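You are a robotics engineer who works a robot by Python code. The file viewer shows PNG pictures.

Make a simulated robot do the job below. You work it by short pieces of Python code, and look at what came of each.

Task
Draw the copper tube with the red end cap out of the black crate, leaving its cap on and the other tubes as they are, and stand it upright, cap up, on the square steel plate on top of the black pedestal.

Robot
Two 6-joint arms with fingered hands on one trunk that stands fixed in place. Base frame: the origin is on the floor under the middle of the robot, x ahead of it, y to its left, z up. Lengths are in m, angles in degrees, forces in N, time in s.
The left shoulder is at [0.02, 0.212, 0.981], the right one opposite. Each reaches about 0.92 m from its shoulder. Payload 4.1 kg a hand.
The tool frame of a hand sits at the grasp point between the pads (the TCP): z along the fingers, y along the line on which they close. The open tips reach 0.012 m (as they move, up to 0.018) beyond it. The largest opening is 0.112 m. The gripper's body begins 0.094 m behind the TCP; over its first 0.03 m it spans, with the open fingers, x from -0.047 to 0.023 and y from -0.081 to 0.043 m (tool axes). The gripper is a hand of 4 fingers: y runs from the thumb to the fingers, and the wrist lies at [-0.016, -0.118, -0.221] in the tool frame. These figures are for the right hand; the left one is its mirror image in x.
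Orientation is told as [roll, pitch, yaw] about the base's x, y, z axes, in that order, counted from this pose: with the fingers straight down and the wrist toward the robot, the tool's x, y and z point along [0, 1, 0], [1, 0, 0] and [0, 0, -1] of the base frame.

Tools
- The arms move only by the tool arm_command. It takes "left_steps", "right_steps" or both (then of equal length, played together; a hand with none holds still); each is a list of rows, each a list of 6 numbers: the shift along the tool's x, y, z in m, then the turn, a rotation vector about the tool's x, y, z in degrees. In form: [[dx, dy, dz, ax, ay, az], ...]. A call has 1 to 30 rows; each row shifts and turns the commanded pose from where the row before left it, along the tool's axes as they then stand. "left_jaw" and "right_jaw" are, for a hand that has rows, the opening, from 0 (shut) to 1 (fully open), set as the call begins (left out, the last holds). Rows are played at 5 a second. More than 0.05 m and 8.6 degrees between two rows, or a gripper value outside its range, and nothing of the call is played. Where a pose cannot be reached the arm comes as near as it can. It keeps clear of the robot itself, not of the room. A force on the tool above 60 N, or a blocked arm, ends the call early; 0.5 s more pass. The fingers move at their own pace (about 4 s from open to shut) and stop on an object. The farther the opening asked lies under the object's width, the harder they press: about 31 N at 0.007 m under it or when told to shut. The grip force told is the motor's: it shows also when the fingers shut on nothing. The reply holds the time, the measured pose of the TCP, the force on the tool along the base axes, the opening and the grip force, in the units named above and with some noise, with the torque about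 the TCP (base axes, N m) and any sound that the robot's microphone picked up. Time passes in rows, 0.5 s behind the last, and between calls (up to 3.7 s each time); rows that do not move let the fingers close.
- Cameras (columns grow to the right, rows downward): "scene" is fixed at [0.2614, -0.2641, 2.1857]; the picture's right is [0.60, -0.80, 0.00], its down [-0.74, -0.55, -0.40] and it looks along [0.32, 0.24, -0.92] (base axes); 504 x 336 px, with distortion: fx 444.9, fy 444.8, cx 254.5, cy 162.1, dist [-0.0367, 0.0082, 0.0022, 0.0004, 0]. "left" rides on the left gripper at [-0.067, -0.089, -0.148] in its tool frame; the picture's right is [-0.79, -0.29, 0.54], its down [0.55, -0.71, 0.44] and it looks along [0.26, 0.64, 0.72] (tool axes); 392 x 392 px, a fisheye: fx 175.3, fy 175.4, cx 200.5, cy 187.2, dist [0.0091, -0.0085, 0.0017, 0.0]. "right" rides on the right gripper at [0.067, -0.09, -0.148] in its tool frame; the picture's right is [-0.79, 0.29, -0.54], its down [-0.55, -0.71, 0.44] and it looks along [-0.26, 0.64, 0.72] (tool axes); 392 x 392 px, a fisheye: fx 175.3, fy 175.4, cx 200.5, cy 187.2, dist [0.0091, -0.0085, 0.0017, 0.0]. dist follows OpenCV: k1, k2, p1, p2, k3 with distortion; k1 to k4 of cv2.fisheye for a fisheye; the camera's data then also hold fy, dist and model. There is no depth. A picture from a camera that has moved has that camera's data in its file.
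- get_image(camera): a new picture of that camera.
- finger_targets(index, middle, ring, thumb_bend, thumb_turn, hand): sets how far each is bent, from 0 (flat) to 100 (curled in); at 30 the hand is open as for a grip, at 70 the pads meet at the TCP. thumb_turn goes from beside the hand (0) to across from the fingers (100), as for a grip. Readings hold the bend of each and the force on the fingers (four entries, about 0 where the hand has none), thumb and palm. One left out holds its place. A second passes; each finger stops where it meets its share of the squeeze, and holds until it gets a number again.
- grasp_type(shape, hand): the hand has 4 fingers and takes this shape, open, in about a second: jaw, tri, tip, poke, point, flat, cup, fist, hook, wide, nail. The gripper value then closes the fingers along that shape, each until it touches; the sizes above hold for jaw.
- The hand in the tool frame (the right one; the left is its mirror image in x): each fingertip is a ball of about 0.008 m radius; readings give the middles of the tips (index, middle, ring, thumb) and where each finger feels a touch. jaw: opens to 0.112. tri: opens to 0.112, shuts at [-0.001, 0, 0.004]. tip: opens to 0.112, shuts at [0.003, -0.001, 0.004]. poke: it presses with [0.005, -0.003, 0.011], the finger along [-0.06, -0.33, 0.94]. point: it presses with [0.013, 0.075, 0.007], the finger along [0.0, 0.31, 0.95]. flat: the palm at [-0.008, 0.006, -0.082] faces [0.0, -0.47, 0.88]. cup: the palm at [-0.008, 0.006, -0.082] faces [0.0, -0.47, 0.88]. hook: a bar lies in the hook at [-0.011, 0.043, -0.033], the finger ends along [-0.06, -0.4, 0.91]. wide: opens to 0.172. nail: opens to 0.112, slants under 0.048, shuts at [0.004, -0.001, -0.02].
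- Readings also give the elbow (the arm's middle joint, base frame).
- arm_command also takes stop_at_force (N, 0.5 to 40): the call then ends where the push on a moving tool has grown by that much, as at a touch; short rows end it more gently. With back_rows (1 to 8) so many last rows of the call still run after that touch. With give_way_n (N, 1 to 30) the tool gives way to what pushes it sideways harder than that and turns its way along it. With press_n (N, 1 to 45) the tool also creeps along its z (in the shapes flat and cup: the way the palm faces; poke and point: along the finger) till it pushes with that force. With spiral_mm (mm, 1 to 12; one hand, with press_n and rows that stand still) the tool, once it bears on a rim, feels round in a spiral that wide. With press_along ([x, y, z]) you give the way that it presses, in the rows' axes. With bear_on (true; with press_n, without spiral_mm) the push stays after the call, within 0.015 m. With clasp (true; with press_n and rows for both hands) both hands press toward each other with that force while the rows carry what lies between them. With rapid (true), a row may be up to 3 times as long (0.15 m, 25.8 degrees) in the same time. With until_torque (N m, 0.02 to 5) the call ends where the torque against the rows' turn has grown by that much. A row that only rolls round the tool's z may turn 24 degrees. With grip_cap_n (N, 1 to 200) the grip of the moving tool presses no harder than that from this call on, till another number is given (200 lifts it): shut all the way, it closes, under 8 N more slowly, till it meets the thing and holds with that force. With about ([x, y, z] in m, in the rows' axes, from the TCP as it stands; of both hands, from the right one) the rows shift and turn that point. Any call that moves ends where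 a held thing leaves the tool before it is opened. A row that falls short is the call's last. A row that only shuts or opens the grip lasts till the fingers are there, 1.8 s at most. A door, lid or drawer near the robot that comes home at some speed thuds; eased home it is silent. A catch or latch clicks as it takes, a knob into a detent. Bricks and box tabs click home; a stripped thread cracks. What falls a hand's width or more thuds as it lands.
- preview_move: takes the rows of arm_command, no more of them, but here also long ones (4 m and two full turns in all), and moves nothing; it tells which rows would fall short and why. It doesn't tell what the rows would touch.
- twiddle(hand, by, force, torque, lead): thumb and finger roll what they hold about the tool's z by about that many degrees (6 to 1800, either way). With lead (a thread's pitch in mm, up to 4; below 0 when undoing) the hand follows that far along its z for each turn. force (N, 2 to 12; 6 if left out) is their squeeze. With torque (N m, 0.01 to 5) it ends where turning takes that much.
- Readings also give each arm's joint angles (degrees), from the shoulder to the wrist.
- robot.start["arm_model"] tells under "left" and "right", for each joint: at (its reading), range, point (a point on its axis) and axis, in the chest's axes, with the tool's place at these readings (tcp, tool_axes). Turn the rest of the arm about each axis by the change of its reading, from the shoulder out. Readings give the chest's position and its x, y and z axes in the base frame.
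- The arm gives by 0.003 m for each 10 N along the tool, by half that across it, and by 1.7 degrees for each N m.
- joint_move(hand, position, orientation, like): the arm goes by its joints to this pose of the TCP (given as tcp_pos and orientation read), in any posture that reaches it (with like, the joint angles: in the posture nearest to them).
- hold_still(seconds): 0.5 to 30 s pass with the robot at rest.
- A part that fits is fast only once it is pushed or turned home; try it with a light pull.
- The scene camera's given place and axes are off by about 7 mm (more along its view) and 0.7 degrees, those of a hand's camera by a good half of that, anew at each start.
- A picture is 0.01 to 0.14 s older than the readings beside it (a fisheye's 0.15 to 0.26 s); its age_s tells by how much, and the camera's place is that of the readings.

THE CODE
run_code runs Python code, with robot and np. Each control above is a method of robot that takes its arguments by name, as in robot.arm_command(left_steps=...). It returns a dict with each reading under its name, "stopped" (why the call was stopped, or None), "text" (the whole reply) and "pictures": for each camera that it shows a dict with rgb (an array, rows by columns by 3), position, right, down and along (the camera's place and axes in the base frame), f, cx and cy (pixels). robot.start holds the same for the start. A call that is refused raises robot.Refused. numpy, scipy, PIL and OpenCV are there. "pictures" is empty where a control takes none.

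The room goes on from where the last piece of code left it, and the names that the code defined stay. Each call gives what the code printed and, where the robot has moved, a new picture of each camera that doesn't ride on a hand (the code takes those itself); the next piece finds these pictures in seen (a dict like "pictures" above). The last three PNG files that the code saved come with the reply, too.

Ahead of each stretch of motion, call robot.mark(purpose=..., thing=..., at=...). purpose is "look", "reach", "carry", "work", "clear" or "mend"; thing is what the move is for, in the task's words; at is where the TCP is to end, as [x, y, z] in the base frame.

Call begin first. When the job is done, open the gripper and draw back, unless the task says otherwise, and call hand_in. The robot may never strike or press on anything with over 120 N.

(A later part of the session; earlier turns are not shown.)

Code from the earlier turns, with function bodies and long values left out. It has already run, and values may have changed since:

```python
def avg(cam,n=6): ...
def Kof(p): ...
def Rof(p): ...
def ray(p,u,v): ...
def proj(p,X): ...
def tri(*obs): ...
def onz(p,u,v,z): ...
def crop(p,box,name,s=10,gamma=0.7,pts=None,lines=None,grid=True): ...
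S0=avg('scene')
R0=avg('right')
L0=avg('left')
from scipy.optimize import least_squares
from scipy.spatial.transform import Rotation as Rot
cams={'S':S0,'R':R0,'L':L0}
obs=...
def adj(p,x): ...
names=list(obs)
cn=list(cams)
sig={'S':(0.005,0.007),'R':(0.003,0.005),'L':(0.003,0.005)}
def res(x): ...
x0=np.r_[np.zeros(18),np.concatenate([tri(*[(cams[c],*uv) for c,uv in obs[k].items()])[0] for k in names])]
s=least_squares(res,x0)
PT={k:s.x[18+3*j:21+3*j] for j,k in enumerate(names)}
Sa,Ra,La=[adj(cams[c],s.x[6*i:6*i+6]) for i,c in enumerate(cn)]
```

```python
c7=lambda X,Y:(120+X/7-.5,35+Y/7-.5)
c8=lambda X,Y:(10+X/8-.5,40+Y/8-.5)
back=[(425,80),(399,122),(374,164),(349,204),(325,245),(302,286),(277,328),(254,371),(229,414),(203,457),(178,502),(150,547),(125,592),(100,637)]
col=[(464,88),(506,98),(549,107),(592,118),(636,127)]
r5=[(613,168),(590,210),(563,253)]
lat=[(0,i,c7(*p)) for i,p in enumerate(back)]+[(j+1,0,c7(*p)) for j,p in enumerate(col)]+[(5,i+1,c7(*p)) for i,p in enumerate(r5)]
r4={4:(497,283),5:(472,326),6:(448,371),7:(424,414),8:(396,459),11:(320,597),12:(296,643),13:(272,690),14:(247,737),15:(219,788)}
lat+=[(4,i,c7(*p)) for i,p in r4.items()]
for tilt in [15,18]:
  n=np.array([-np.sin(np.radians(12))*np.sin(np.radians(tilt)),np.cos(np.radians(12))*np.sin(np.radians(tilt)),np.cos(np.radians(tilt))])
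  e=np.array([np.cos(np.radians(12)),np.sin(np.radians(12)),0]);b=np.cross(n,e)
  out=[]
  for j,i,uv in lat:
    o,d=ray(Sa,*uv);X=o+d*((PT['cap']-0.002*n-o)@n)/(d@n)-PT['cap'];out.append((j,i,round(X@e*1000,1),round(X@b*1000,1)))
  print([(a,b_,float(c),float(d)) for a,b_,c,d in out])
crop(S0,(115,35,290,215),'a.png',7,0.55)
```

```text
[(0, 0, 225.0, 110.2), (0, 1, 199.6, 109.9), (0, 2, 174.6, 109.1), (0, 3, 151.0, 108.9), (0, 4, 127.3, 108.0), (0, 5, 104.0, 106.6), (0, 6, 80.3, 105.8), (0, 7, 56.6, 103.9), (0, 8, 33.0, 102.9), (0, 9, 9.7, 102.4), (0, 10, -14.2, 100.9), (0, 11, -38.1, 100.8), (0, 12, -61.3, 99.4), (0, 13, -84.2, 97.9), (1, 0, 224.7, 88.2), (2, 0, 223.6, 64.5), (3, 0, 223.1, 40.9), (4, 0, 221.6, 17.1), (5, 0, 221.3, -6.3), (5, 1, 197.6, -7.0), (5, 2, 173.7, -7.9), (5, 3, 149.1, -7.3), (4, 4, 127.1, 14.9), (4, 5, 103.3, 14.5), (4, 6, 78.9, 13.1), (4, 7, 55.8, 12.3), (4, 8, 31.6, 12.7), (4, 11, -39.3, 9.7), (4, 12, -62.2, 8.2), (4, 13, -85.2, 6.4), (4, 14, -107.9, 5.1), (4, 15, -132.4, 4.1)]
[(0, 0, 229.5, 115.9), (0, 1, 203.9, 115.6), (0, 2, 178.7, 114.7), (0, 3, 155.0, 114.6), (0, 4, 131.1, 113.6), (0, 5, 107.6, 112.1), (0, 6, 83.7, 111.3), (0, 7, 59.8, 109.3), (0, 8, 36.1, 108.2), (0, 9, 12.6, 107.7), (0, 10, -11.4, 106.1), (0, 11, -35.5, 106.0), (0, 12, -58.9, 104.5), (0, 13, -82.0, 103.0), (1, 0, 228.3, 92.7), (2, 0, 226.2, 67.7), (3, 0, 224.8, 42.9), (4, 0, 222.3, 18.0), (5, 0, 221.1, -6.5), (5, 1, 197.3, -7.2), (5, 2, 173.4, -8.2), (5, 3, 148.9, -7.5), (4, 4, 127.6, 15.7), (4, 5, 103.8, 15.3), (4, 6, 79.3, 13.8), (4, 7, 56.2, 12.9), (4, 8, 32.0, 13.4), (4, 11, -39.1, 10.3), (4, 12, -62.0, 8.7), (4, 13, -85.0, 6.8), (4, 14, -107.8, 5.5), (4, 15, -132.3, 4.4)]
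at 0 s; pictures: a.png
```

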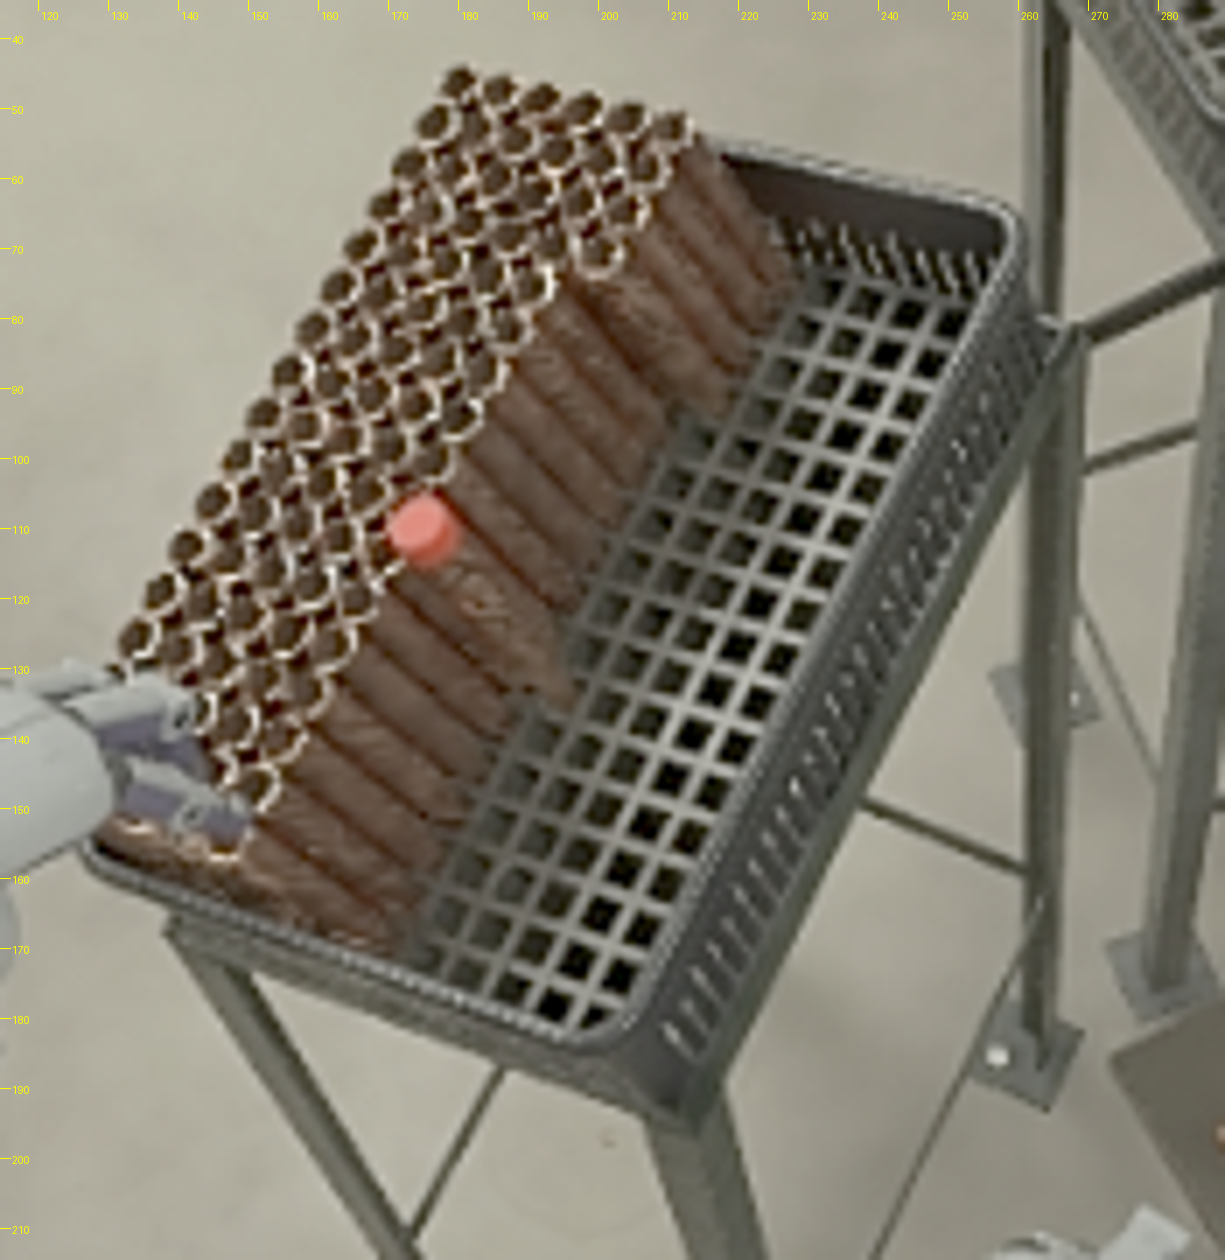

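```python
def frame(yaw,tilt):
    y,t=np.radians([yaw,tilt]);n=np.array([-np.sin(y)*np.sin(t),np.cos(y)*np.sin(t),np.cos(t)]);e=np.array([np.cos(y),np.sin(y),0]);return e,np.cross(n,e),n
def latp(x,j,i):
    e,b,n=frame(x[3],x[4]);return x[:3]-e*x[5]*(i-9)-b*x[5]*(j-4)
ob=[(Sa,j,i,uv,0.4) for j,i,uv in lat]+[(Sa,4,16,c7(187,838),.5),(La,4,16,(207.4,223.1),.8),(Ra,4,16,(23.5,111.8),.8),(Ra,5,3,(98.5,59.5),.8),(Ra,5,0,(111,52.6),.8),(Ra,0,0,(87.6,50.5),.8)]
f=lambda x:np.concatenate([(proj(c,latp(x,j,i))[0]-uv)/w for c,j,i,uv,w in ob])
s2=least_squares(f,np.r_[PT['cap'],14,15,0.024]);XL=s2.x;print(XL,s2.cost,np.sqrt(np.diag(np.linalg.inv(s2.jac.T@s2.jac))));print(s2.fun[-12:])
e,b,n=frame(*XL[3:5]);FC=np.array([e,b,n])
for k,X in [('cap',PT['cap']),('bot',[0.6572, 0.2681, 0.9344]),('rimn',[0.5227, 0.1203, 1.0141]),('rimf',[0.9188, 0.2058, 1.0442])]: print(k,FC@(np.array(X)-XL[:3]))
def circ(c,nn,r,N=24):
    u=np.cross(nn,[1,0,0]);u/=np.linalg.norm(u);v=np.cross(nn,u);t=np.linspace(0,2*np.pi,N+1)
    return c+r*(np.outer(np.cos(t),u)+np.outer(np.sin(t),v))
def model(p,H=0.125):
    L=[]
    for j,i in [(4,i) for i in range(17)]+[(5,i) for i in range(4)]+[(0,i) for i in range(17)]:
        L.append(proj(p,circ(latp(XL,j,i),n,0.0112)))
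        if j>=4 and (j==5 or i>3): L.append(proj(p,circ(latp(XL,j,i)-H*n,n,0.0112)))
    L.append(proj(p,circ(PT['cap'],n,0.0125)))
    L.append(proj(p,circ(PT['cap']-n*(H+(PT['cap']-XL[:3])@n),n,0.011)))
    return L
crop(Sa,(120,35,275,200),'a.png',7,0.55,lines=model(Sa))
crop(Ra,(10,40,160,180),'b.png',8,0.55,lines=model(Ra))
crop(La,(140,100,300,270),'c.png',7,0.55,lines=model(La))
```

```text
[ 0.6532  0.3251  1.0475 13.3654 14.5795  0.0237] 81.83721095808545 [0.0008 0.0011 0.0021 0.0983 0.3456 0.0001]
[ 0.6192 -1.2094 -0.2436 -3.4379  0.4197 -3.0608  0.8348  0.9974 -1.2341
  2.6539 -3.3281  2.7764]
cap [-0.0158 -0.0178  0.0127]
bot [-0.0092 -0.0261 -0.1237]
rimn [-0.1743 -0.1552 -0.0749]
rimf [ 0.2309 -0.1709 -0.0479]
at 0 s; pictures: a.png, b.png, c.png
```

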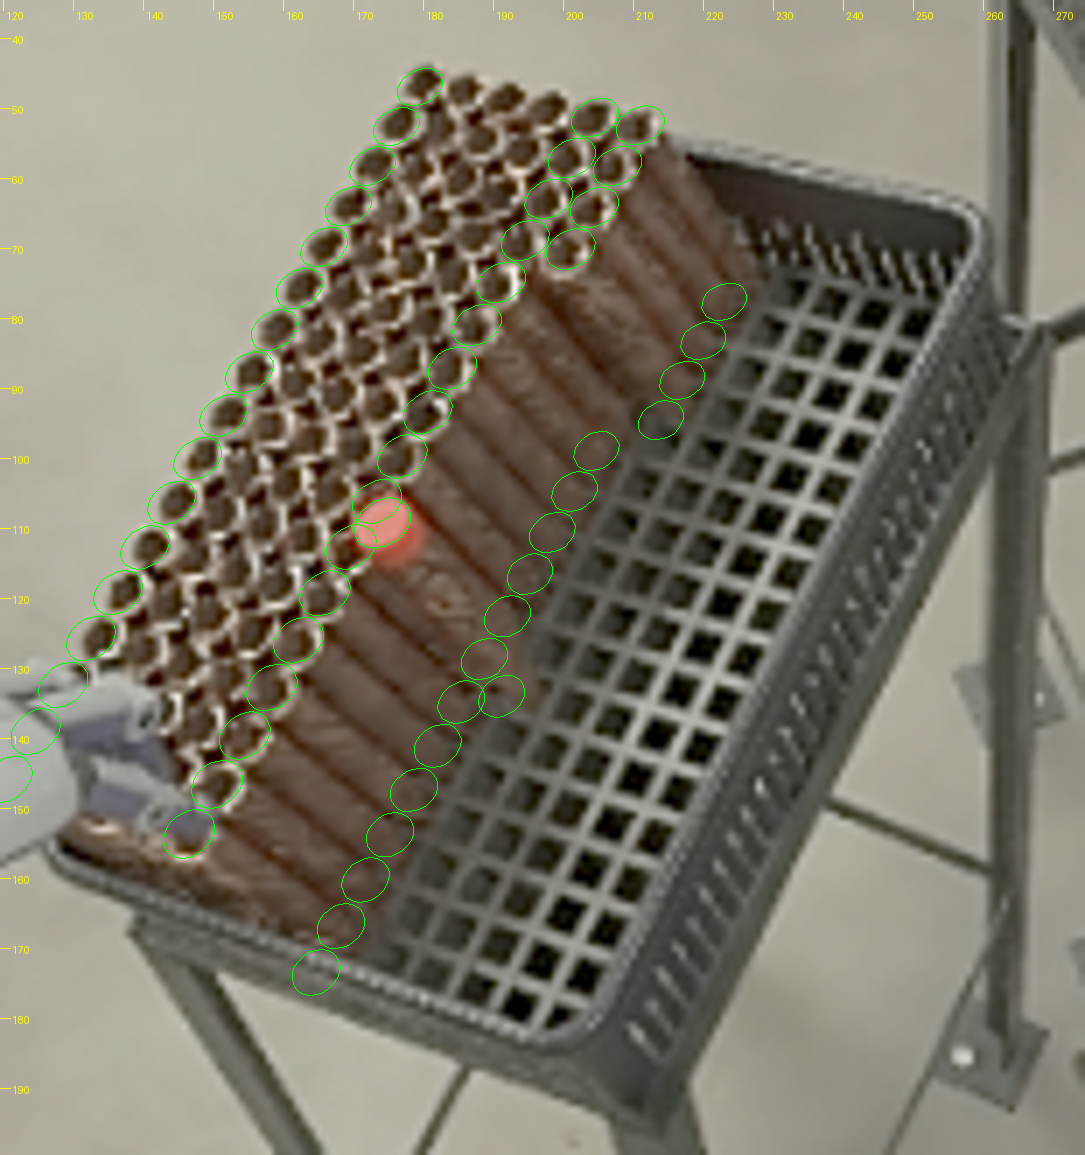

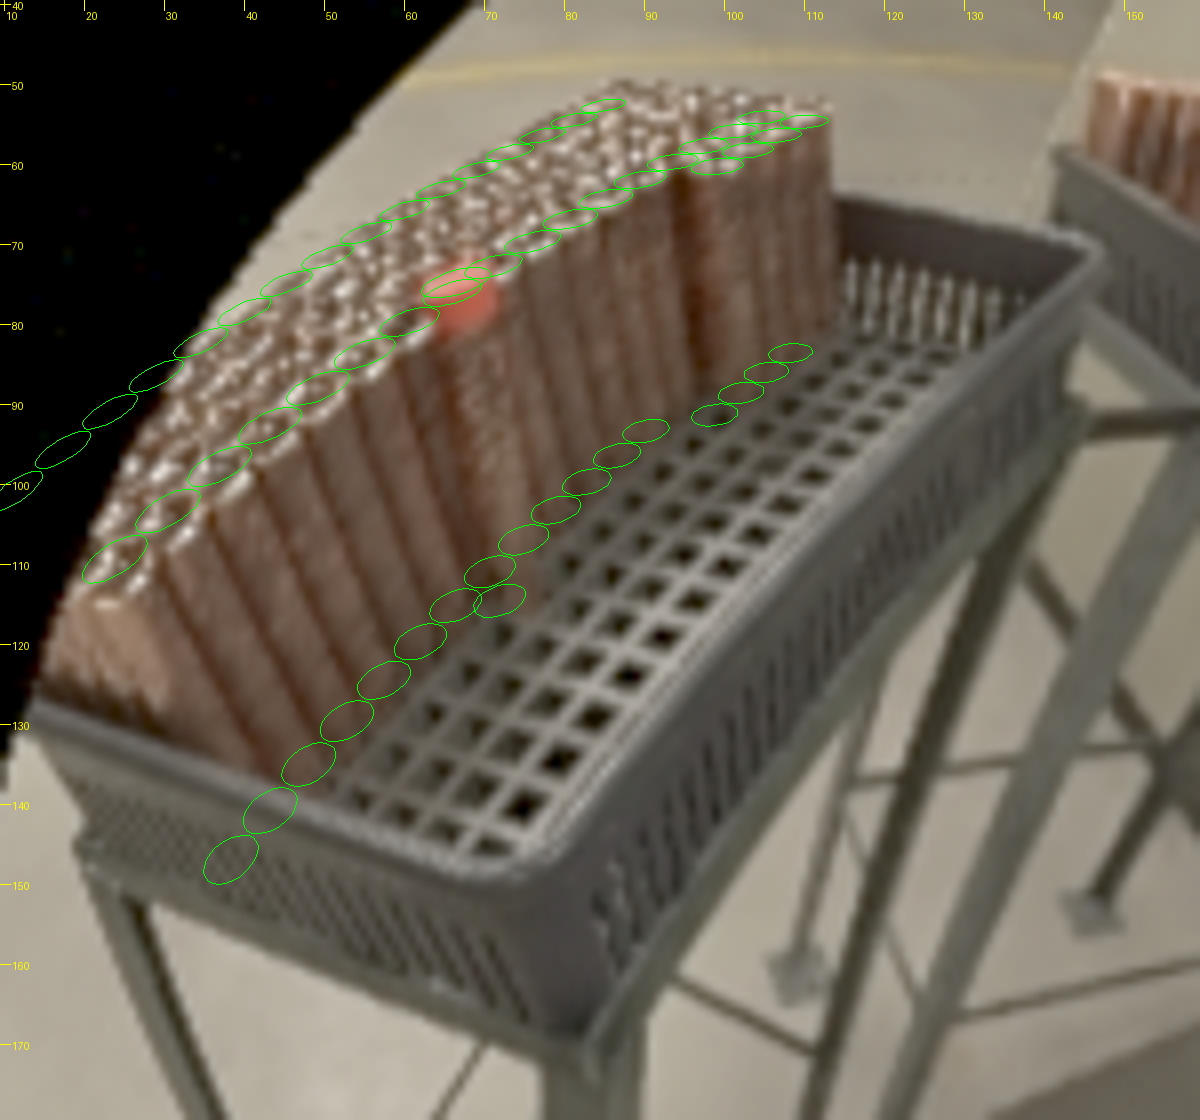

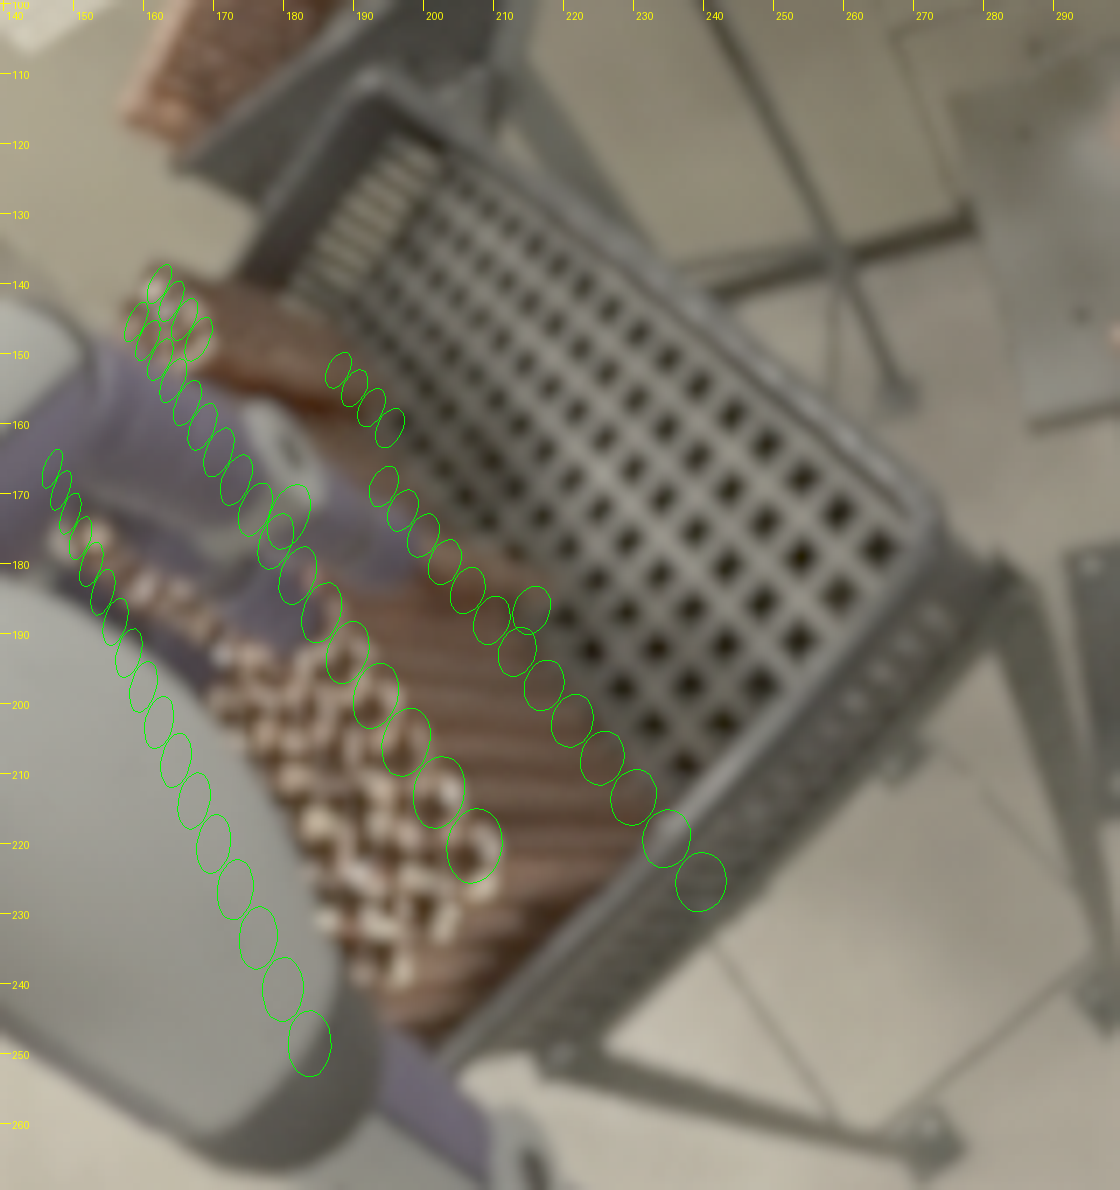

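```python
def frame(yaw,tilt,pit=0):
    R=Rot.from_euler('ZYX',[yaw,-pit,-tilt],degrees=True).as_matrix();return R.T
def latp(x,j,i):
    e,b,n=frame(x[3],x[4],x[6]);return x[:3]-e*x[5]*(i-9)-b*x[5]*(j-4)
ob=[('S',j,i,uv,0.4) for j,i,uv in lat]+[('S',4,16,c7(187,838),.5),('L',4,16,(207.0,222.6),.8),('L',5,3,(167.3,149.3),.8),('R',4,16,(23.5,111.8),.8),('R',5,3,(98.5,59.5),.8),('R',5,0,(111,52.9),.8),('R',0,0,(87.6,50.5),.8)]
N0=len(x0)
def res2(x):
    cs={c:adj(cams[c],x[6*i:6*i+6]) for i,c in enumerate(cn)}
    zs=x[18:30].reshape(4,3)[:,2]
    return np.r_[res(x[:N0]),(zs-zs.mean())/0.0003,np.concatenate([(proj(cs[c],latp(x[N0:],j,i))[0]-uv)/w for c,j,i,uv,w in ob])]
s3=least_squares(res2,np.r_[s.x,XL[:6],3],x_scale='jac');XL=s3.x[N0:];print(XL,s3.cost,np.sqrt(np.diag(np.linalg.inv(s3.jac.T@s3.jac)))[N0:]);print(s3.fun[-12:]);print(s3.x[:18].reshape(3,6))
PT={k:s3.x[18+3*j:21+3*j] for j,k in enumerate(names)};print(PT)
Sa,Ra,La=[adj(cams[c],s3.x[6*i:6*i+6]) for i,c in enumerate(cn)]
e,b,n=FC=frame(XL[3],XL[4],XL[6]);print(FC)
bot=tri((Sa,193.8,133.0),(Ra,75,114.5),(La,214.5,182.5));print(bot)
for k,X in [('cap',PT['cap']),('bot',bot[0]),('rimn',tri((Sa,201,182.3),(Ra,74,148.5),(La,272.5,174))[0]),('rimf',tri((Sa,258.5,65),(Ra,146,71),(La,193,111))[0])]: print(k,FC@(np.array(X)-XL[:3]))
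crop(Sa,(120,35,275,200),'a.png',7,0.55,lines=model(Sa))
crop(Ra,(10,40,160,180),'b.png',8,0.55,lines=model(Ra))
crop(La,(140,100,300,270),'c.png',7,0.55,lines=model(La))
```

```text
[ 0.6535  0.3291  1.0422 12.0647 14.5331  0.0232  3.5401] 15.883738974155511 [0.0039 0.0038 0.0045 0.2764 0.4132 0.0002 0.3682]
[ 0.2571  0.5462 -0.0468 -1.3974  0.9989 -0.2545  0.5267 -0.1671 -0.823
  0.2268 -1.766   0.3918]
[[ 0.0009  0.0006  0.0003  0.0022  0.0072 -0.0079]
 [-0.0006 -0.0002  0.0004 -0.0052 -0.0015  0.0028]
 [ 0.0003 -0.     -0.0006  0.0045 -0.0025  0.0012]]
{'A': array([ 0.917 , -0.1382,  0.7361]), 'B': array([ 0.7617, -0.0672,  0.7361]), 'C': array([ 0.8334, -0.3215,  0.7361]), 'D': array([ 0.6778, -0.2505,  0.7361]), 'nl': array([0.7226, 0.003 , 0.7303]), 'nr': array([ 0.5967, -0.2694,  0.7355]), 'b_fr': array([ 0.8723, -0.3732, -0.0009]), 'b_nr': array([ 0.6193, -0.2588,  0.0176]), 'b_nl': array([ 0.7292, -0.0111,  0.0313]), 'b_leg': array([ 0.9068,  0.2066, -0.0033]), 'cap': array([0.6428, 0.3109, 1.061 ]), 'tfar': array([0.8617, 0.3498, 1.0609])}
[[ 0.976   0.2086  0.0617]
 [-0.1872  0.9499 -0.2505]
 [-0.1109  0.2329  0.9662]]
(array([0.6578, 0.2689, 0.9333]), [0.0016, 0.004, 0.0045])
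cap [-0.013  -0.02    0.0152]
bot [-0.0151 -0.0307 -0.1197]
rimn [-0.1732 -0.1667 -0.0607]
rimf [ 0.2339 -0.1668 -0.0568]
at 0 s; pictures: a.png, b.png, c.png
```

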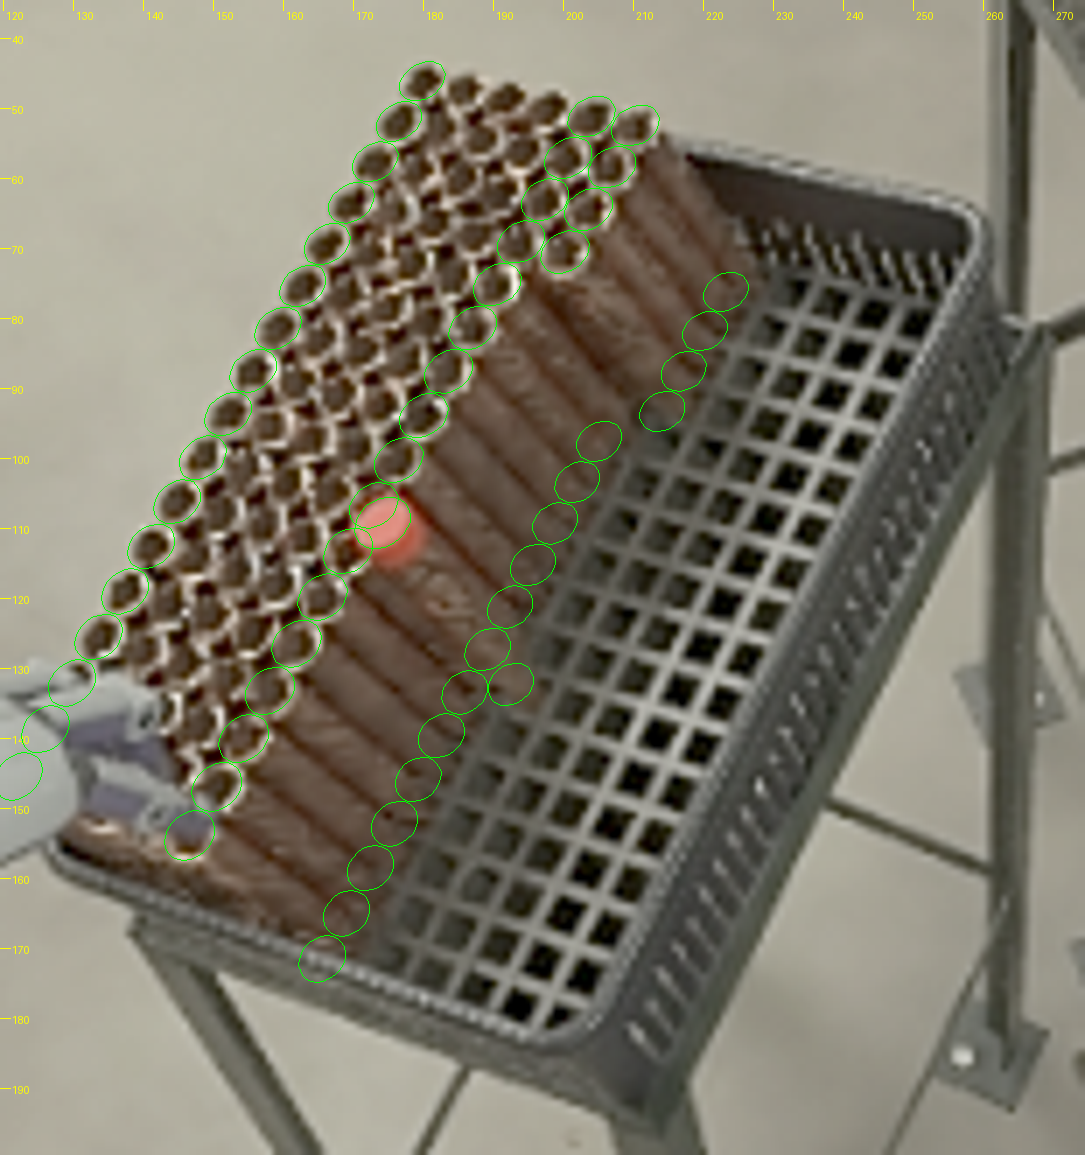

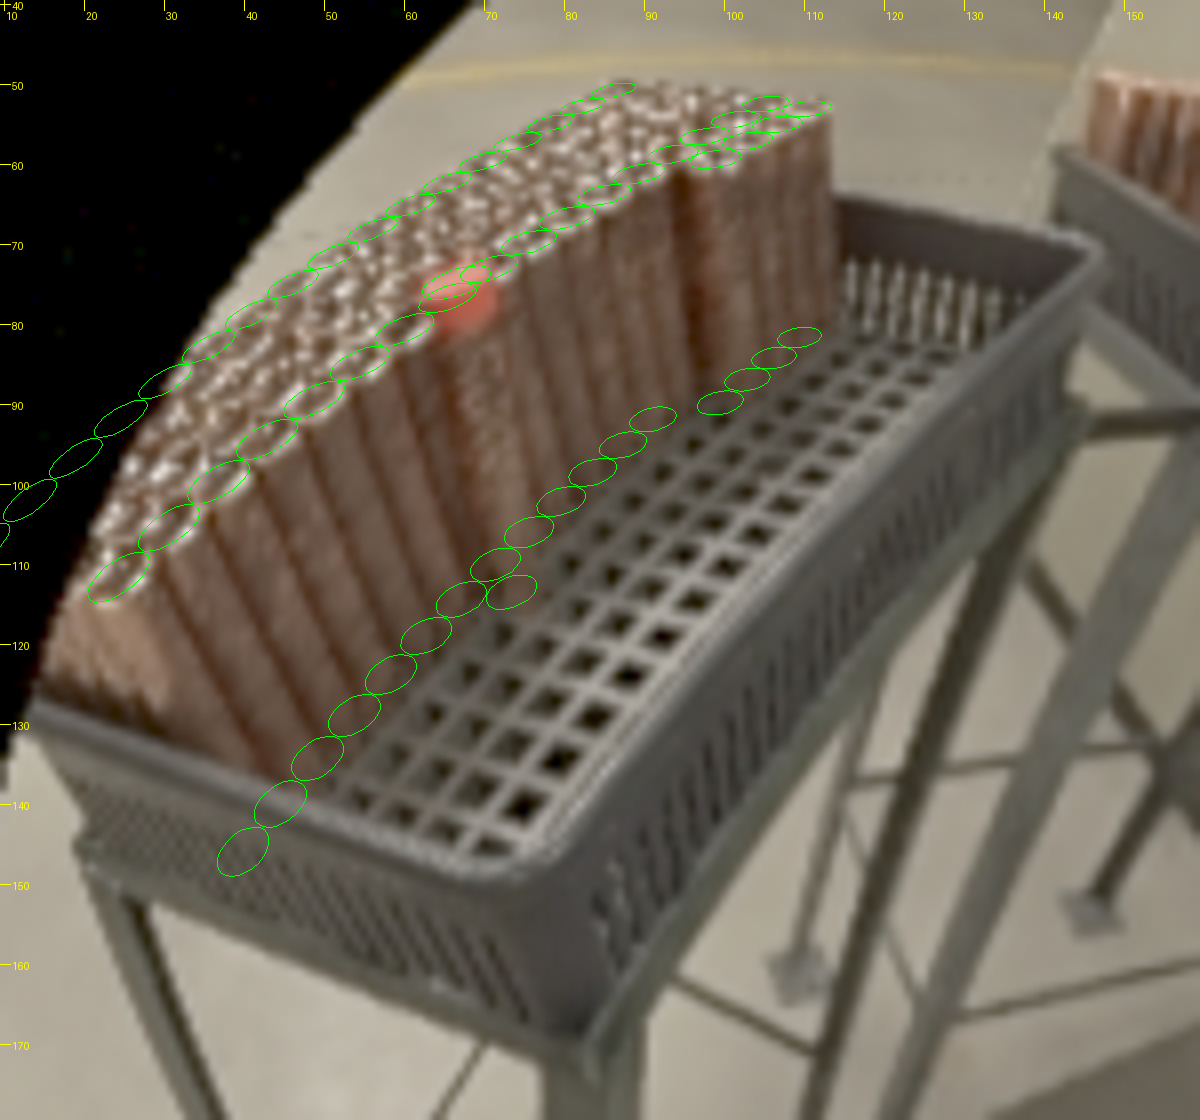

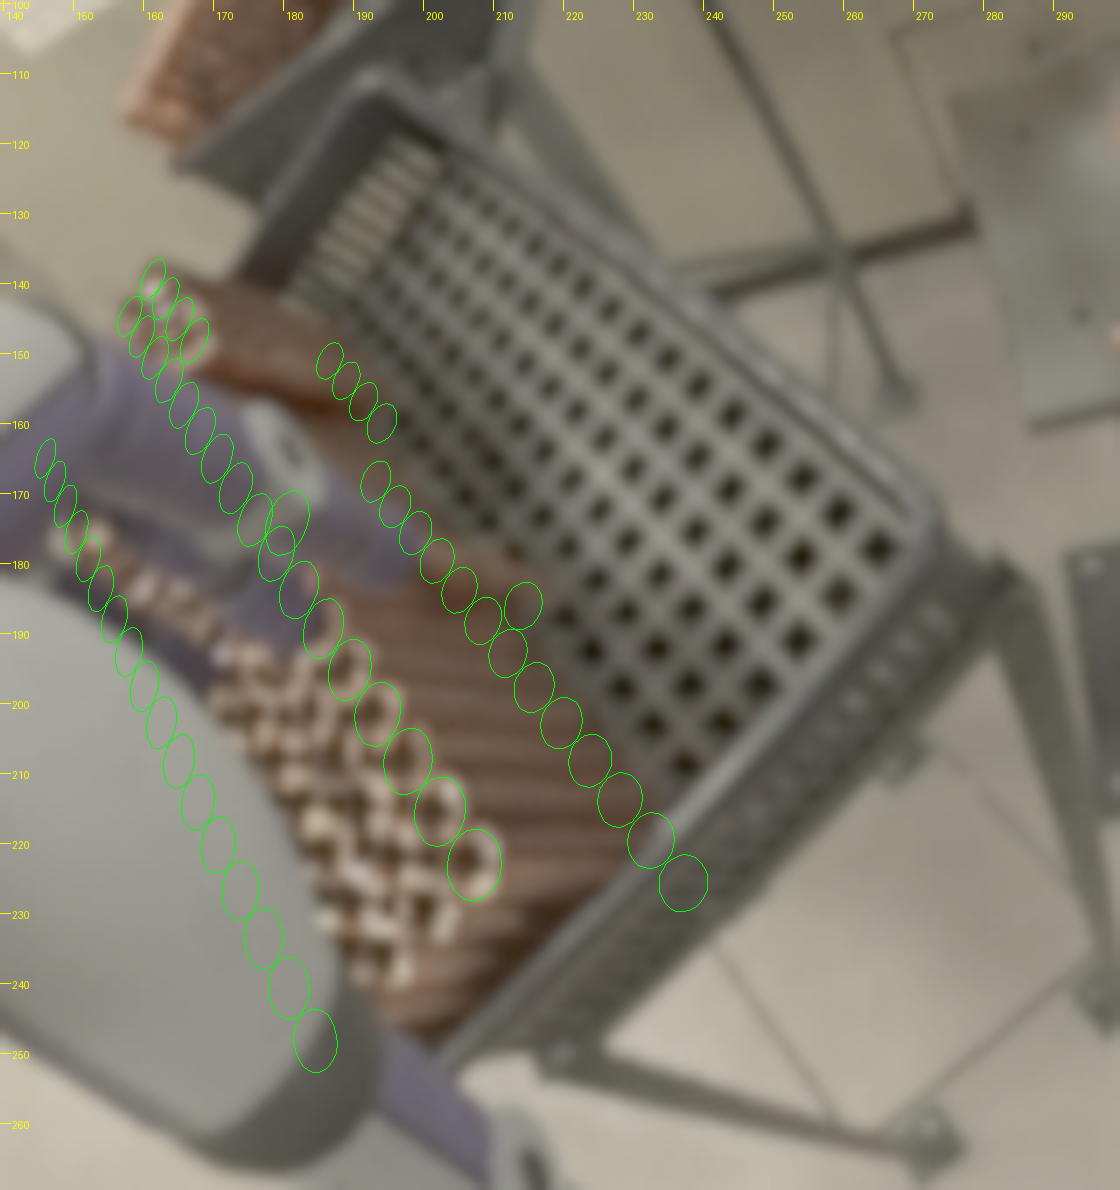

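```python
from scipy.spatial.transform import Slerp
Rz0=np.array([[0,1,0],[1,0,0],[0,0,-1.]]).T
def pose(r,h='right'): return np.array(r[h+'_tcp_pos']),Rot.from_euler('xyz',r[h+'_orientation'],degrees=True).as_matrix()@Rz0
def rpy(R): return Rot.from_matrix(R@Rz0.T).as_euler('xyz',degrees=True)
AM=robot.start['arm_model'];CH=np.array(robot.start['chest position'])
def fk(q,h='right'):
    m=AM[h];R=np.eye(3);t=np.zeros(3);pts=[]
    for i in range(7):
        p=np.array(m['point'][i]);a=np.array(m['axis'][i]);pts.append(R@p+t+CH)
        Ri=Rot.from_rotvec(a*np.radians(q[i]-m['at'][i])).as_matrix()
        t=t+R@(p-Ri@p);R=R@Ri
    return R@np.array(m['tcp'])+t+CH,R@np.array(m['tool_axes']).T,np.array(pts)
def ik(p,R,q0,h='right'):
    def f(q):
        P,Q,_=fk(q,h);return np.r_[(P-p)*100,Rot.from_matrix(Q@R.T).as_rotvec()*30,(q-q0)*1e-4]
    s=least_squares(f,q0);return s.x,np.abs(s.fun[:6]).max()
def rows_of(poses):
    out=[]
    for (p0,R0_),(p1,R1) in zip(poses[:-1],poses[1:]):
        out.append([float(v) for v in np.r_[R0_.T@(p1-p0),Rot.from_matrix(R0_.T@R1).as_rotvec(degrees=True)]])
    return out
from math import comb
def bez(P,t):
    k=len(P)-1;return sum(comb(k,i)*t**i*(1-t)**(k-i)*np.array(P[i],float) for i in range(k+1))
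def ease(t): return 0.4*t+0.6*(3*t*t-2*t**3)
def path(P,Ra_,Rb_,N):
    sl=Slerp([0,1],Rot.from_matrix([Ra_,Rb_]));return [(bez(P,ease(t)),sl(min(1,ease(t))).as_matrix()) for t in np.linspace(0,1,N+1)]
def graspR(e,n,phi):
    e=e-n*(e@n);e=e/np.linalg.norm(e);b=np.cross(n,e);c,s_=np.cos(np.radians(phi)),np.sin(np.radians(phi))
    return np.array([c*n+s_*b,e,c*b-s_*n]).T
PHI=16
ax=n+0.02*b;ax/=np.linalg.norm(ax)
Rg=graspR(e,ax,PHI);pg=PT['cap']-0.037*ax-0.007*Rg[:,2]
ppre=pg-0.06*Rg[:,2]
print(pg,ppre,rpy(Rg))
p0,R0_=pose(robot.start)
pa=path([p0,[0.58,-0.02,1.2],ppre-0.10*Rg[:,2]+[0,0,0.03],ppre],R0_,Rg,18)
q=np.array(robot.start['right_joint angles'])
for p_,R_ in pa+[(pg,Rg)]:
    q,err=ik(p_,R_,q);pts=fk(q)[2];print(p_,q.round(0),round(err,3),pts[3].round(2),pts[5].round(2),pts[6].round(2))
qg=q
print(robot.preview_move(right_steps=rows_of(pa+[(pg,Rg)]))['text'])
for yaw in [20,10,0,-10,-20,-30,-45,-60,-75]:
    Rp=graspR(np.array([np.cos(np.radians(yaw)),np.sin(np.radians(yaw)),0]),np.array([0,0,1.]),PHI)
    q=qg
    for p_,R_ in path([pg,[0.7,0.1,1.25],[0.75,-0.18,1.1],[0.775,-0.185,0.838]],Rg,Rp,10): q,err=ik(p_,R_,q)
    pts=fk(q)[2];print(yaw,q.round(0),round(err,3),pts[3].round(2),pts[5].round(2),pts[6].round(2))
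for k,uv in dict(t1=(290,195),t2=(313,236),t3=(316.5,233.5),t4=(299,206),dust=(347,193),dust_e=(337,201)).items(): print(k,onz(Sa,*uv,0.74))
```

```text
[0.6481 0.2957 1.0292] [0.6569 0.2453 1.0606] [58.3211 -3.5401 12.0647]
[ 0.4446 -0.1284  1.1912] [-41.   6.   0.  96. -41.  65.  47.] 0.0 [ 0.08 -0.29  1.34] [ 0.33 -0.15  1.41] [ 0.37 -0.15  1.36]
[ 0.4557 -0.1193  1.1918] [-41.   8.   0.  93. -39.  63.  46.] 0.0 [ 0.09 -0.28  1.34] [ 0.34 -0.15  1.41] [ 0.38 -0.14  1.36]
[ 0.4704 -0.1064  1.1921] [-40.  10.   0.  90. -37.  62.  45.] 0.0 [ 0.1  -0.27  1.34] [ 0.35 -0.14  1.41] [ 0.4  -0.14  1.36]
[ 0.488  -0.0898  1.1918] [-39.  13.   0.  86. -35.  61.  44.] 0.0 [ 0.12 -0.26  1.34] [ 0.37 -0.14  1.41] [ 0.41 -0.13  1.35]
[ 0.5076 -0.0697  1.1904] [-38.  17.   0.  82. -32.  59.  42.] 0.0 [ 0.13 -0.25  1.34] [ 0.39 -0.13  1.41] [ 0.43 -0.12  1.35]
[ 0.5284 -0.0464  1.1876] [-37.  21.   0.  77. -28.  58.  41.] 0.0 [ 0.15 -0.23  1.33] [ 0.42 -0.12  1.4 ] [ 0.46 -0.11  1.35]
[ 0.5495 -0.0203  1.1833] [-36.  25.   0.  72. -24.  56.  39.] 0.0 [ 0.17 -0.22  1.32] [ 0.44 -0.11  1.39] [ 0.48 -0.09  1.34]
[0.5701 0.0079 1.1773] [-36.  30.   0.  66. -20.  54.  38.] 0.0 [ 0.2  -0.2   1.31] [ 0.46 -0.1   1.38] [ 0.5  -0.07  1.33]
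[0.5894 0.0375 1.1695] [-35.  34.   0.  61. -16.  53.  37.] 0.0 [ 0.22 -0.18  1.3 ] [ 0.48 -0.08  1.36] [ 0.52 -0.06  1.31]
[0.607  0.0677 1.1601] [-35.  39.   0.  56. -11.  51.  35.] 0.0 [ 0.24 -0.16  1.28] [ 0.5  -0.07  1.34] [ 0.54 -0.04  1.3 ]
[0.6222 0.0974 1.1493] [-34.  43.   0.  51.  -7.  49.  34.] 0.0 [ 0.25 -0.15  1.27] [ 0.52 -0.05  1.32] [ 0.56 -0.02  1.28]
[0.6348 0.1259 1.1373] [-34.  47.   0.  47.  -2.  47.  32.] 0.0 [ 0.27 -0.13  1.25] [ 0.54 -0.04  1.3 ] [0.57 0.   1.26]
[0.6445 0.1523 1.1247] [-34.  51.   0.  44.   3.  44.  31.] 0.0 [ 0.28 -0.12  1.23] [ 0.55 -0.02  1.28] [0.59 0.02 1.24]
[0.6514 0.1761 1.1118] [-33.  54.   0.  42.   8.  42.  29.] 0.0 [ 0.29 -0.11  1.22] [ 0.56 -0.01  1.25] [0.6  0.03 1.21]
[0.6557 0.1967 1.0991] [-33.  57.   0.  40.  13.  40.  26.] 0.0 [ 0.3 -0.1  1.2] [ 0.57 -0.    1.23] [0.6  0.05 1.19]
[0.6579 0.214  1.0871] [-33.  59.   0.  40.  18.  37.  23.] 0.0 [ 0.3  -0.09  1.19] [0.57 0.01 1.21] [0.61 0.06 1.17]
[0.6584 0.2278 1.0763] [-33.  61.   0.  40.  23.  35.  20.] 0.0 [ 0.31 -0.09  1.19] [0.57 0.02 1.18] [0.61 0.07 1.15]
[0.6578 0.2382 1.0674] [-32.  62.   0.  40.  27.  33.  16.] 0.0 [ 0.31 -0.09  1.18] [0.58 0.02 1.17] [0.61 0.08 1.14]
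[0.6569 0.2453 1.0606] [-32.  63.   0.  40.  31.  32.  14.] 0.0 [ 0.31 -0.09  1.17] [0.58 0.03 1.16] [0.61 0.08 1.13]
[0.6481 0.2957 1.0292] [-35.  68.   0.  37.  29.  28.  16.] 0.0 [ 0.31 -0.05  1.15] [0.57 0.08 1.12] [0.6  0.13 1.1 ]
every row is in reach
right fingertips at the last pose, as now bent (base frame): [[0.707, 0.319, 1.04], [0.712, 0.307, 1.021], [0.716, 0.292, 1.003], [0.585, 0.284, 1.023]]
20 [ 15.  86.  -0.   2.  57.  77. -12.] 5.607 [ 0.38 -0.3   0.94] [ 0.64 -0.4   0.9 ] [ 0.67 -0.34  0.88]
10 [ 16.  86.  -0.   2.  58.  71. -10.] 3.244 [ 0.38 -0.3   0.94] [ 0.64 -0.4   0.89] [ 0.68 -0.34  0.87]
0 [15. 87.  0.  2. 58. 65. -9.] 0.886 [ 0.38 -0.3   0.93] [ 0.64 -0.4   0.89] [ 0.69 -0.34  0.87]
-10 [ 16.  74.   0.  33.  71.  49. -27.] 0.0 [ 0.37 -0.33  1.01] [ 0.62 -0.38  0.88] [ 0.67 -0.33  0.87]
-20 [ 16.  67.   0.  51.  89.  38. -46.] 0.0 [ 0.36 -0.34  1.05] [ 0.59 -0.35  0.88] [ 0.65 -0.31  0.87]
-30 [ 16.  64.   0.  64. 114.  34. -70.] 0.0 [ 0.36 -0.35  1.07] [ 0.56 -0.31  0.88] [ 0.63 -0.29  0.87]
-45 [  14.   62.    0.   82.  156.   42. -106.] 0.0 [ 0.35 -0.34  1.09] [ 0.54 -0.26  0.88] [ 0.61 -0.25  0.87]
-60 [ -5.  63.   0.  86.  22. -52.  49.] 0.0 [ 0.37 -0.23  1.12] [ 0.53 -0.19  0.88] [ 0.6  -0.2   0.87]
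-75 [-10.  67.   0.  77.  44. -58.  38.] 0.0 [ 0.37 -0.19  1.11] [ 0.53 -0.13  0.88] [ 0.6  -0.15  0.87]
t1 [ 0.7262 -0.0651  0.74  ]
t2 [ 0.6531 -0.2068  0.74  ]
t3 [ 0.6669 -0.2116  0.74  ]
t4 [ 0.7117 -0.1119  0.74  ]
dust [ 0.847  -0.2193  0.74  ]
dust_e [ 0.8024 -0.2068  0.74  ]
at 0 s; pictures: scene
```

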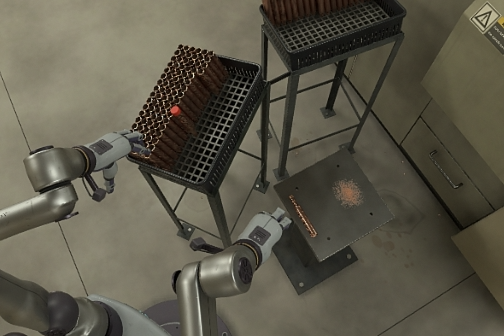

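```python
def links(q,h='right'):
    m=AM[h];R=np.eye(3);t=np.zeros(3);pts=[];axs=[]
    for i in range(7):
        p=np.array(m['point'][i]);a=np.array(m['axis'][i]);pts.append(R@p+t+CH);axs.append(R@a)
        Ri=Rot.from_rotvec(a*np.radians(q[i]-m['at'][i])).as_matrix();t=t+R@(p-Ri@p);R=R@Ri
    fe=pts[4]+axs[4]*((pts[5]-pts[4])@axs[4]);u=(pts[5]-fe)/np.linalg.norm(pts[5]-fe)
    return {'fore':(pts[4],fe),'w5':(fe-0.03*u,pts[5]+0.04*u),'w6':(pts[5],pts[6])}
def dcrate(X):
    c=FC@(X-XL[:3]);lo=np.array([-0.19,-0.175,-0.17]);hi=np.array([0.245,0.12,-0.056]);return np.linalg.norm(np.maximum(0,np.maximum(lo-c,c-hi)))
def clear(poses,q):
    for p_,R_ in poses:
        q,err=ik(p_,R_,q);L=links(q)
        d={k:round(min(dcrate(a+(b_-a)*t) for t in np.linspace(0,1,8)),3) for k,(a,b_) in L.items()}
        hb=min(dcrate(p_+R_@np.array([-0.052,y,z])) for y in(-0.08,0,0.08) for z in np.linspace(-0.15,0.0,12))
        print(p_,q.round(0),round(err,2),{k:float(v) for k,v in d.items()},round(hb,3),L['fore'][1].round(2))
    return q
clear(pa[8:]+[(pg,Rg)],np.array(robot.start['right_joint angles']))
Rp=graspR(np.array([np.cos(np.radians(-15)),np.sin(np.radians(-15)),0]),np.array([0,0,1.]),PHI)
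clear(path([pg+0.1*ax,[0.68,0.1,1.25],[0.75,-0.18,1.2],[0.775,-0.185,0.838]],Rg,Rp,12),qg)
```

```text
[0.5894 0.0375 1.1695] [-35.  34.  -0.  61. -16.  53.  37.] 0.0 {'fore': 0.377, 'w5': 0.372, 'w6': 0.336} 0.181 [ 0.45 -0.03  1.36]
[0.607  0.0677 1.1601] [-35.  39.  -0.  56. -11.  51.  35.] 0.0 {'fore': 0.356, 'w5': 0.353, 'w6': 0.314} 0.152 [ 0.47 -0.02  1.35]
[0.6222 0.0974 1.1493] [-34.  43.  -0.  51.  -7.  49.  34.] 0.0 {'fore': 0.335, 'w5': 0.334, 'w6': 0.289} 0.123 [ 0.49 -0.    1.33]
[0.6348 0.1259 1.1373] [-34.  47.  -0.  47.  -2.  47.  32.] 0.0 {'fore': 0.313, 'w5': 0.313, 'w6': 0.263} 0.093 [0.5  0.01 1.32]
[0.6445 0.1523 1.1247] [-34.  51.  -0.  44.   3.  44.  31.] 0.0 {'fore': 0.29, 'w5': 0.289, 'w6': 0.237} 0.065 [0.52 0.02 1.3 ]
[0.6514 0.1761 1.1118] [-33.  54.  -0.  42.   8.  42.  29.] 0.0 {'fore': 0.268, 'w5': 0.264, 'w6': 0.21} 0.043 [0.53 0.03 1.28]
[0.6557 0.1967 1.0991] [-33.  57.  -0.  40.  13.  40.  26.] 0.0 {'fore': 0.247, 'w5': 0.238, 'w6': 0.185} 0.031 [0.54 0.04 1.26]
[0.6579 0.214  1.0871] [-33.  59.  -0.  40.  18.  37.  23.] 0.0 {'fore': 0.228, 'w5': 0.213, 'w6': 0.162} 0.023 [0.54 0.05 1.24]
[0.6584 0.2278 1.0763] [-33.  61.  -0.  40.  23.  35.  20.] 0.0 {'fore': 0.211, 'w5': 0.191, 'w6': 0.142} 0.015 [0.55 0.06 1.22]
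[0.6578 0.2382 1.0674] [-32.  62.  -0.  40.  27.  33.  16.] 0.0 {'fore': 0.198, 'w5': 0.172, 'w6': 0.126} 0.009 [0.55 0.06 1.21]
[0.6569 0.2453 1.0606] [-32.  63.  -0.  40.  31.  32.  14.] 0.0 {'fore': 0.188, 'w5': 0.158, 'w6': 0.113} 0.004 [0.55 0.06 1.2 ]
[0.6481 0.2957 1.0292] [-35.  68.  -0.  37.  29.  28.  16.] 0.0 {'fore': 0.146, 'w5': 0.101, 'w6': 0.071} 0.0 [0.54 0.11 1.17]
[0.6366 0.3209 1.1253] [-41.  74.   0.  10.  13.  46.  37.] 0.39 {'fore': 0.209, 'w5': 0.181, 'w6': 0.167} 0.087 [0.51 0.14 1.25]
[0.6427 0.2906 1.1411] [-39.  72.   0.  10.  14.  48.  37.] 0.01 {'fore': 0.225, 'w5': 0.205, 'w6': 0.181} 0.093 [0.52 0.11 1.26]
[0.652  0.2455 1.1602] [-36.  61.   0.  28.  18.  41.  32.] 0.0 {'fore': 0.263, 'w5': 0.236, 'w6': 0.203} 0.1 [0.53 0.07 1.28]
[0.6643 0.1883 1.1771] [-32.  55.   0.  35.  21.  39.  28.] 0.0 {'fore': 0.296, 'w5': 0.276, 'w6': 0.235} 0.101 [0.53 0.01 1.3 ]
[0.6792 0.1227 1.1863] [-26.  50.   0.  40.  26.  40.  24.] 0.0 {'fore': 0.332, 'w5': 0.32, 'w6': 0.274} 0.115 [ 0.55 -0.05  1.31]
[0.6957 0.0538 1.1831] [-20.  46.   0.  43.  32.  41.  18.] 0.0 {'fore': 0.369, 'w5': 0.362, 'w6': 0.314} 0.147 [ 0.56 -0.12  1.3 ]
[ 0.7127 -0.013   1.1642] [-13.  45.   0.  45.  38.  42.  11.] 0.0 {'fore': 0.403, 'w5': 0.399, 'w6': 0.353} 0.187 [ 0.57 -0.19  1.28]
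[ 0.7291 -0.0723  1.1283] [-6. 45.  0. 47. 46. 43.  3.] 0.0 {'fore': 0.43, 'w5': 0.428, 'w6': 0.385} 0.227 [ 0.59 -0.25  1.25]
[ 0.7438 -0.1199  1.0769] [ 1. 48.  0. 48. 54. 43. -6.] 0.0 {'fore': 0.45, 'w5': 0.451, 'w6': 0.411} 0.257 [ 0.6  -0.3   1.19]
[ 0.7559 -0.1536  1.0143] [  6.  52.   0.  49.  62.  42. -16.] 0.0 {'fore': 0.462, 'w5': 0.455, 'w6': 0.424} 0.272 [ 0.62 -0.34  1.13]
[ 0.7651 -0.1736  0.9473] [ 11.  58.   0.  48.  70.  42. -25.] 0.0 {'fore': 0.468, 'w5': 0.451, 'w6': 0.426} 0.286 [ 0.62 -0.36  1.06]
[ 0.7713 -0.1827  0.8851] [ 14.  64.   0.  46.  75.  43. -32.] 0.0 {'fore': 0.465, 'w5': 0.448, 'w6': 0.427} 0.303 [ 0.63 -0.37  0.99]
[ 0.775 -0.185  0.838] [ 16.  70.   0.  43.  79.  43. -36.] 0.0 {'fore': 0.458, 'w5': 0.448, 'w6': 0.43} 0.32 [ 0.63 -0.38  0.94]
at 0 s; pictures: none, as the robot has not moved
```

```python
PHI=18
Rg=graspR(e,ax,PHI);pg=PT['cap']-0.036*ax-0.007*Rg[:,2];ppre=pg-0.06*Rg[:,2]
pa=path([p0,[0.58,-0.02,1.2],ppre-0.09*Rg[:,2]+[0,0,0.04],ppre],R0_,Rg,18)
rows=rows_of(pa);print(np.abs(np.array(rows)).max(0))
robot.mark(purpose='reach',thing='copper tube with the red end cap',at=[float(v) for v in pg])
r=robot.grasp_type(shape='tri',hand='right');print(r['right_fingertips'],r['right_bend'])
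r=robot.arm_command(right_steps=rows,right_jaw=0.42);print(r['text'])
cmd=(ppre,Rg);rd1=r
R1=avg('right');S1=avg('scene');L1=avg('left')
crop(R1,(0,0,392,392),'a.png',3,0.7,grid=False)
crop(S1,(100,60,300,240),'b.png',6,0.7)
crop(L1,(130,80,340,270),'c.png',5,0.7)
```

```text
[0.0246 0.0228 0.0249 0.1376 4.0592 0.8167]
[[0.0121, 0.0628, 0.0036], [-0.0108, 0.0641, 0.0039], [-0.0269, -0.0191, -0.0378], [0.0007, -0.0639, 0.002]] [30.0, 30.0, 90.0, 30.0, 97.0]
clock: 5.0
left_tcp_pos: [0.4045, 0.2283, 1.1968]
left_orientation: [0.0, 0.0, 1.7]
left_force: [0.5, 0.1, 0.3]
left_moment: [0.0, 0.02, 0.02]
left_finger_gap: 0.1115
left_grasp_force: 0.1
left_shape: jaw
left_bend: [30.0, 30.0, 30.0, 30.0, 97.0]
left_finger forces: [0.0, 0.1, 0.0, 0.0, 0.1, 0.0]
left_fingertips: [[-0.0118, 0.0628, 0.0038], [0.011, 0.064, 0.0037], [0.0343, 0.064, 0.0002], [0.0001, -0.064, 0.002]]
left_joint angles: [-34.3, -5.5, 0.0, 101.4, -39.4, 65.9, 39.9]
left_elbow: [0.0184, 0.3398, 1.3345]
right_tcp_pos: [0.6556, 0.2481, 1.0615]
right_orientation: [56.3, -3.7, 12.1]
right_force: [0.3, 0.4, -0.2]
right_moment: [-0.04, 0.0, -0.02]
right_finger_gap: 0.0475
right_grasp_force: 0.0
right_shape: tri
right_bend: [53.0, 53.0, 94.0, 53.0, 100.0]
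right_finger forces: [0.0, 0.0, 0.1, 0.1, 0.0, 0.0]
right_fingertips: [[0.0085, 0.0313, 0.0046], [-0.011, 0.0307, 0.0038], [-0.0273, -0.0228, -0.0447], [-0.0005, -0.0315, 0.0035]]
right_joint angles: [-32.9, 62.7, 0.0, 39.4, 26.6, 32.6, 16.5]
right_elbow: [0.3123, -0.0819, 1.1748]
right joints allow a turn about the tool's z of: [20.0, -40.0]
chest position: [0.0003, 0.0002, 0.9806]
chest axes: [[1.0, 0.0, 0.0], [0.0, 1.0, 0.0], [0.0, 0.0, 1.0]]
at 5 s; pictures: scene, a.png, b.png, c.png
```

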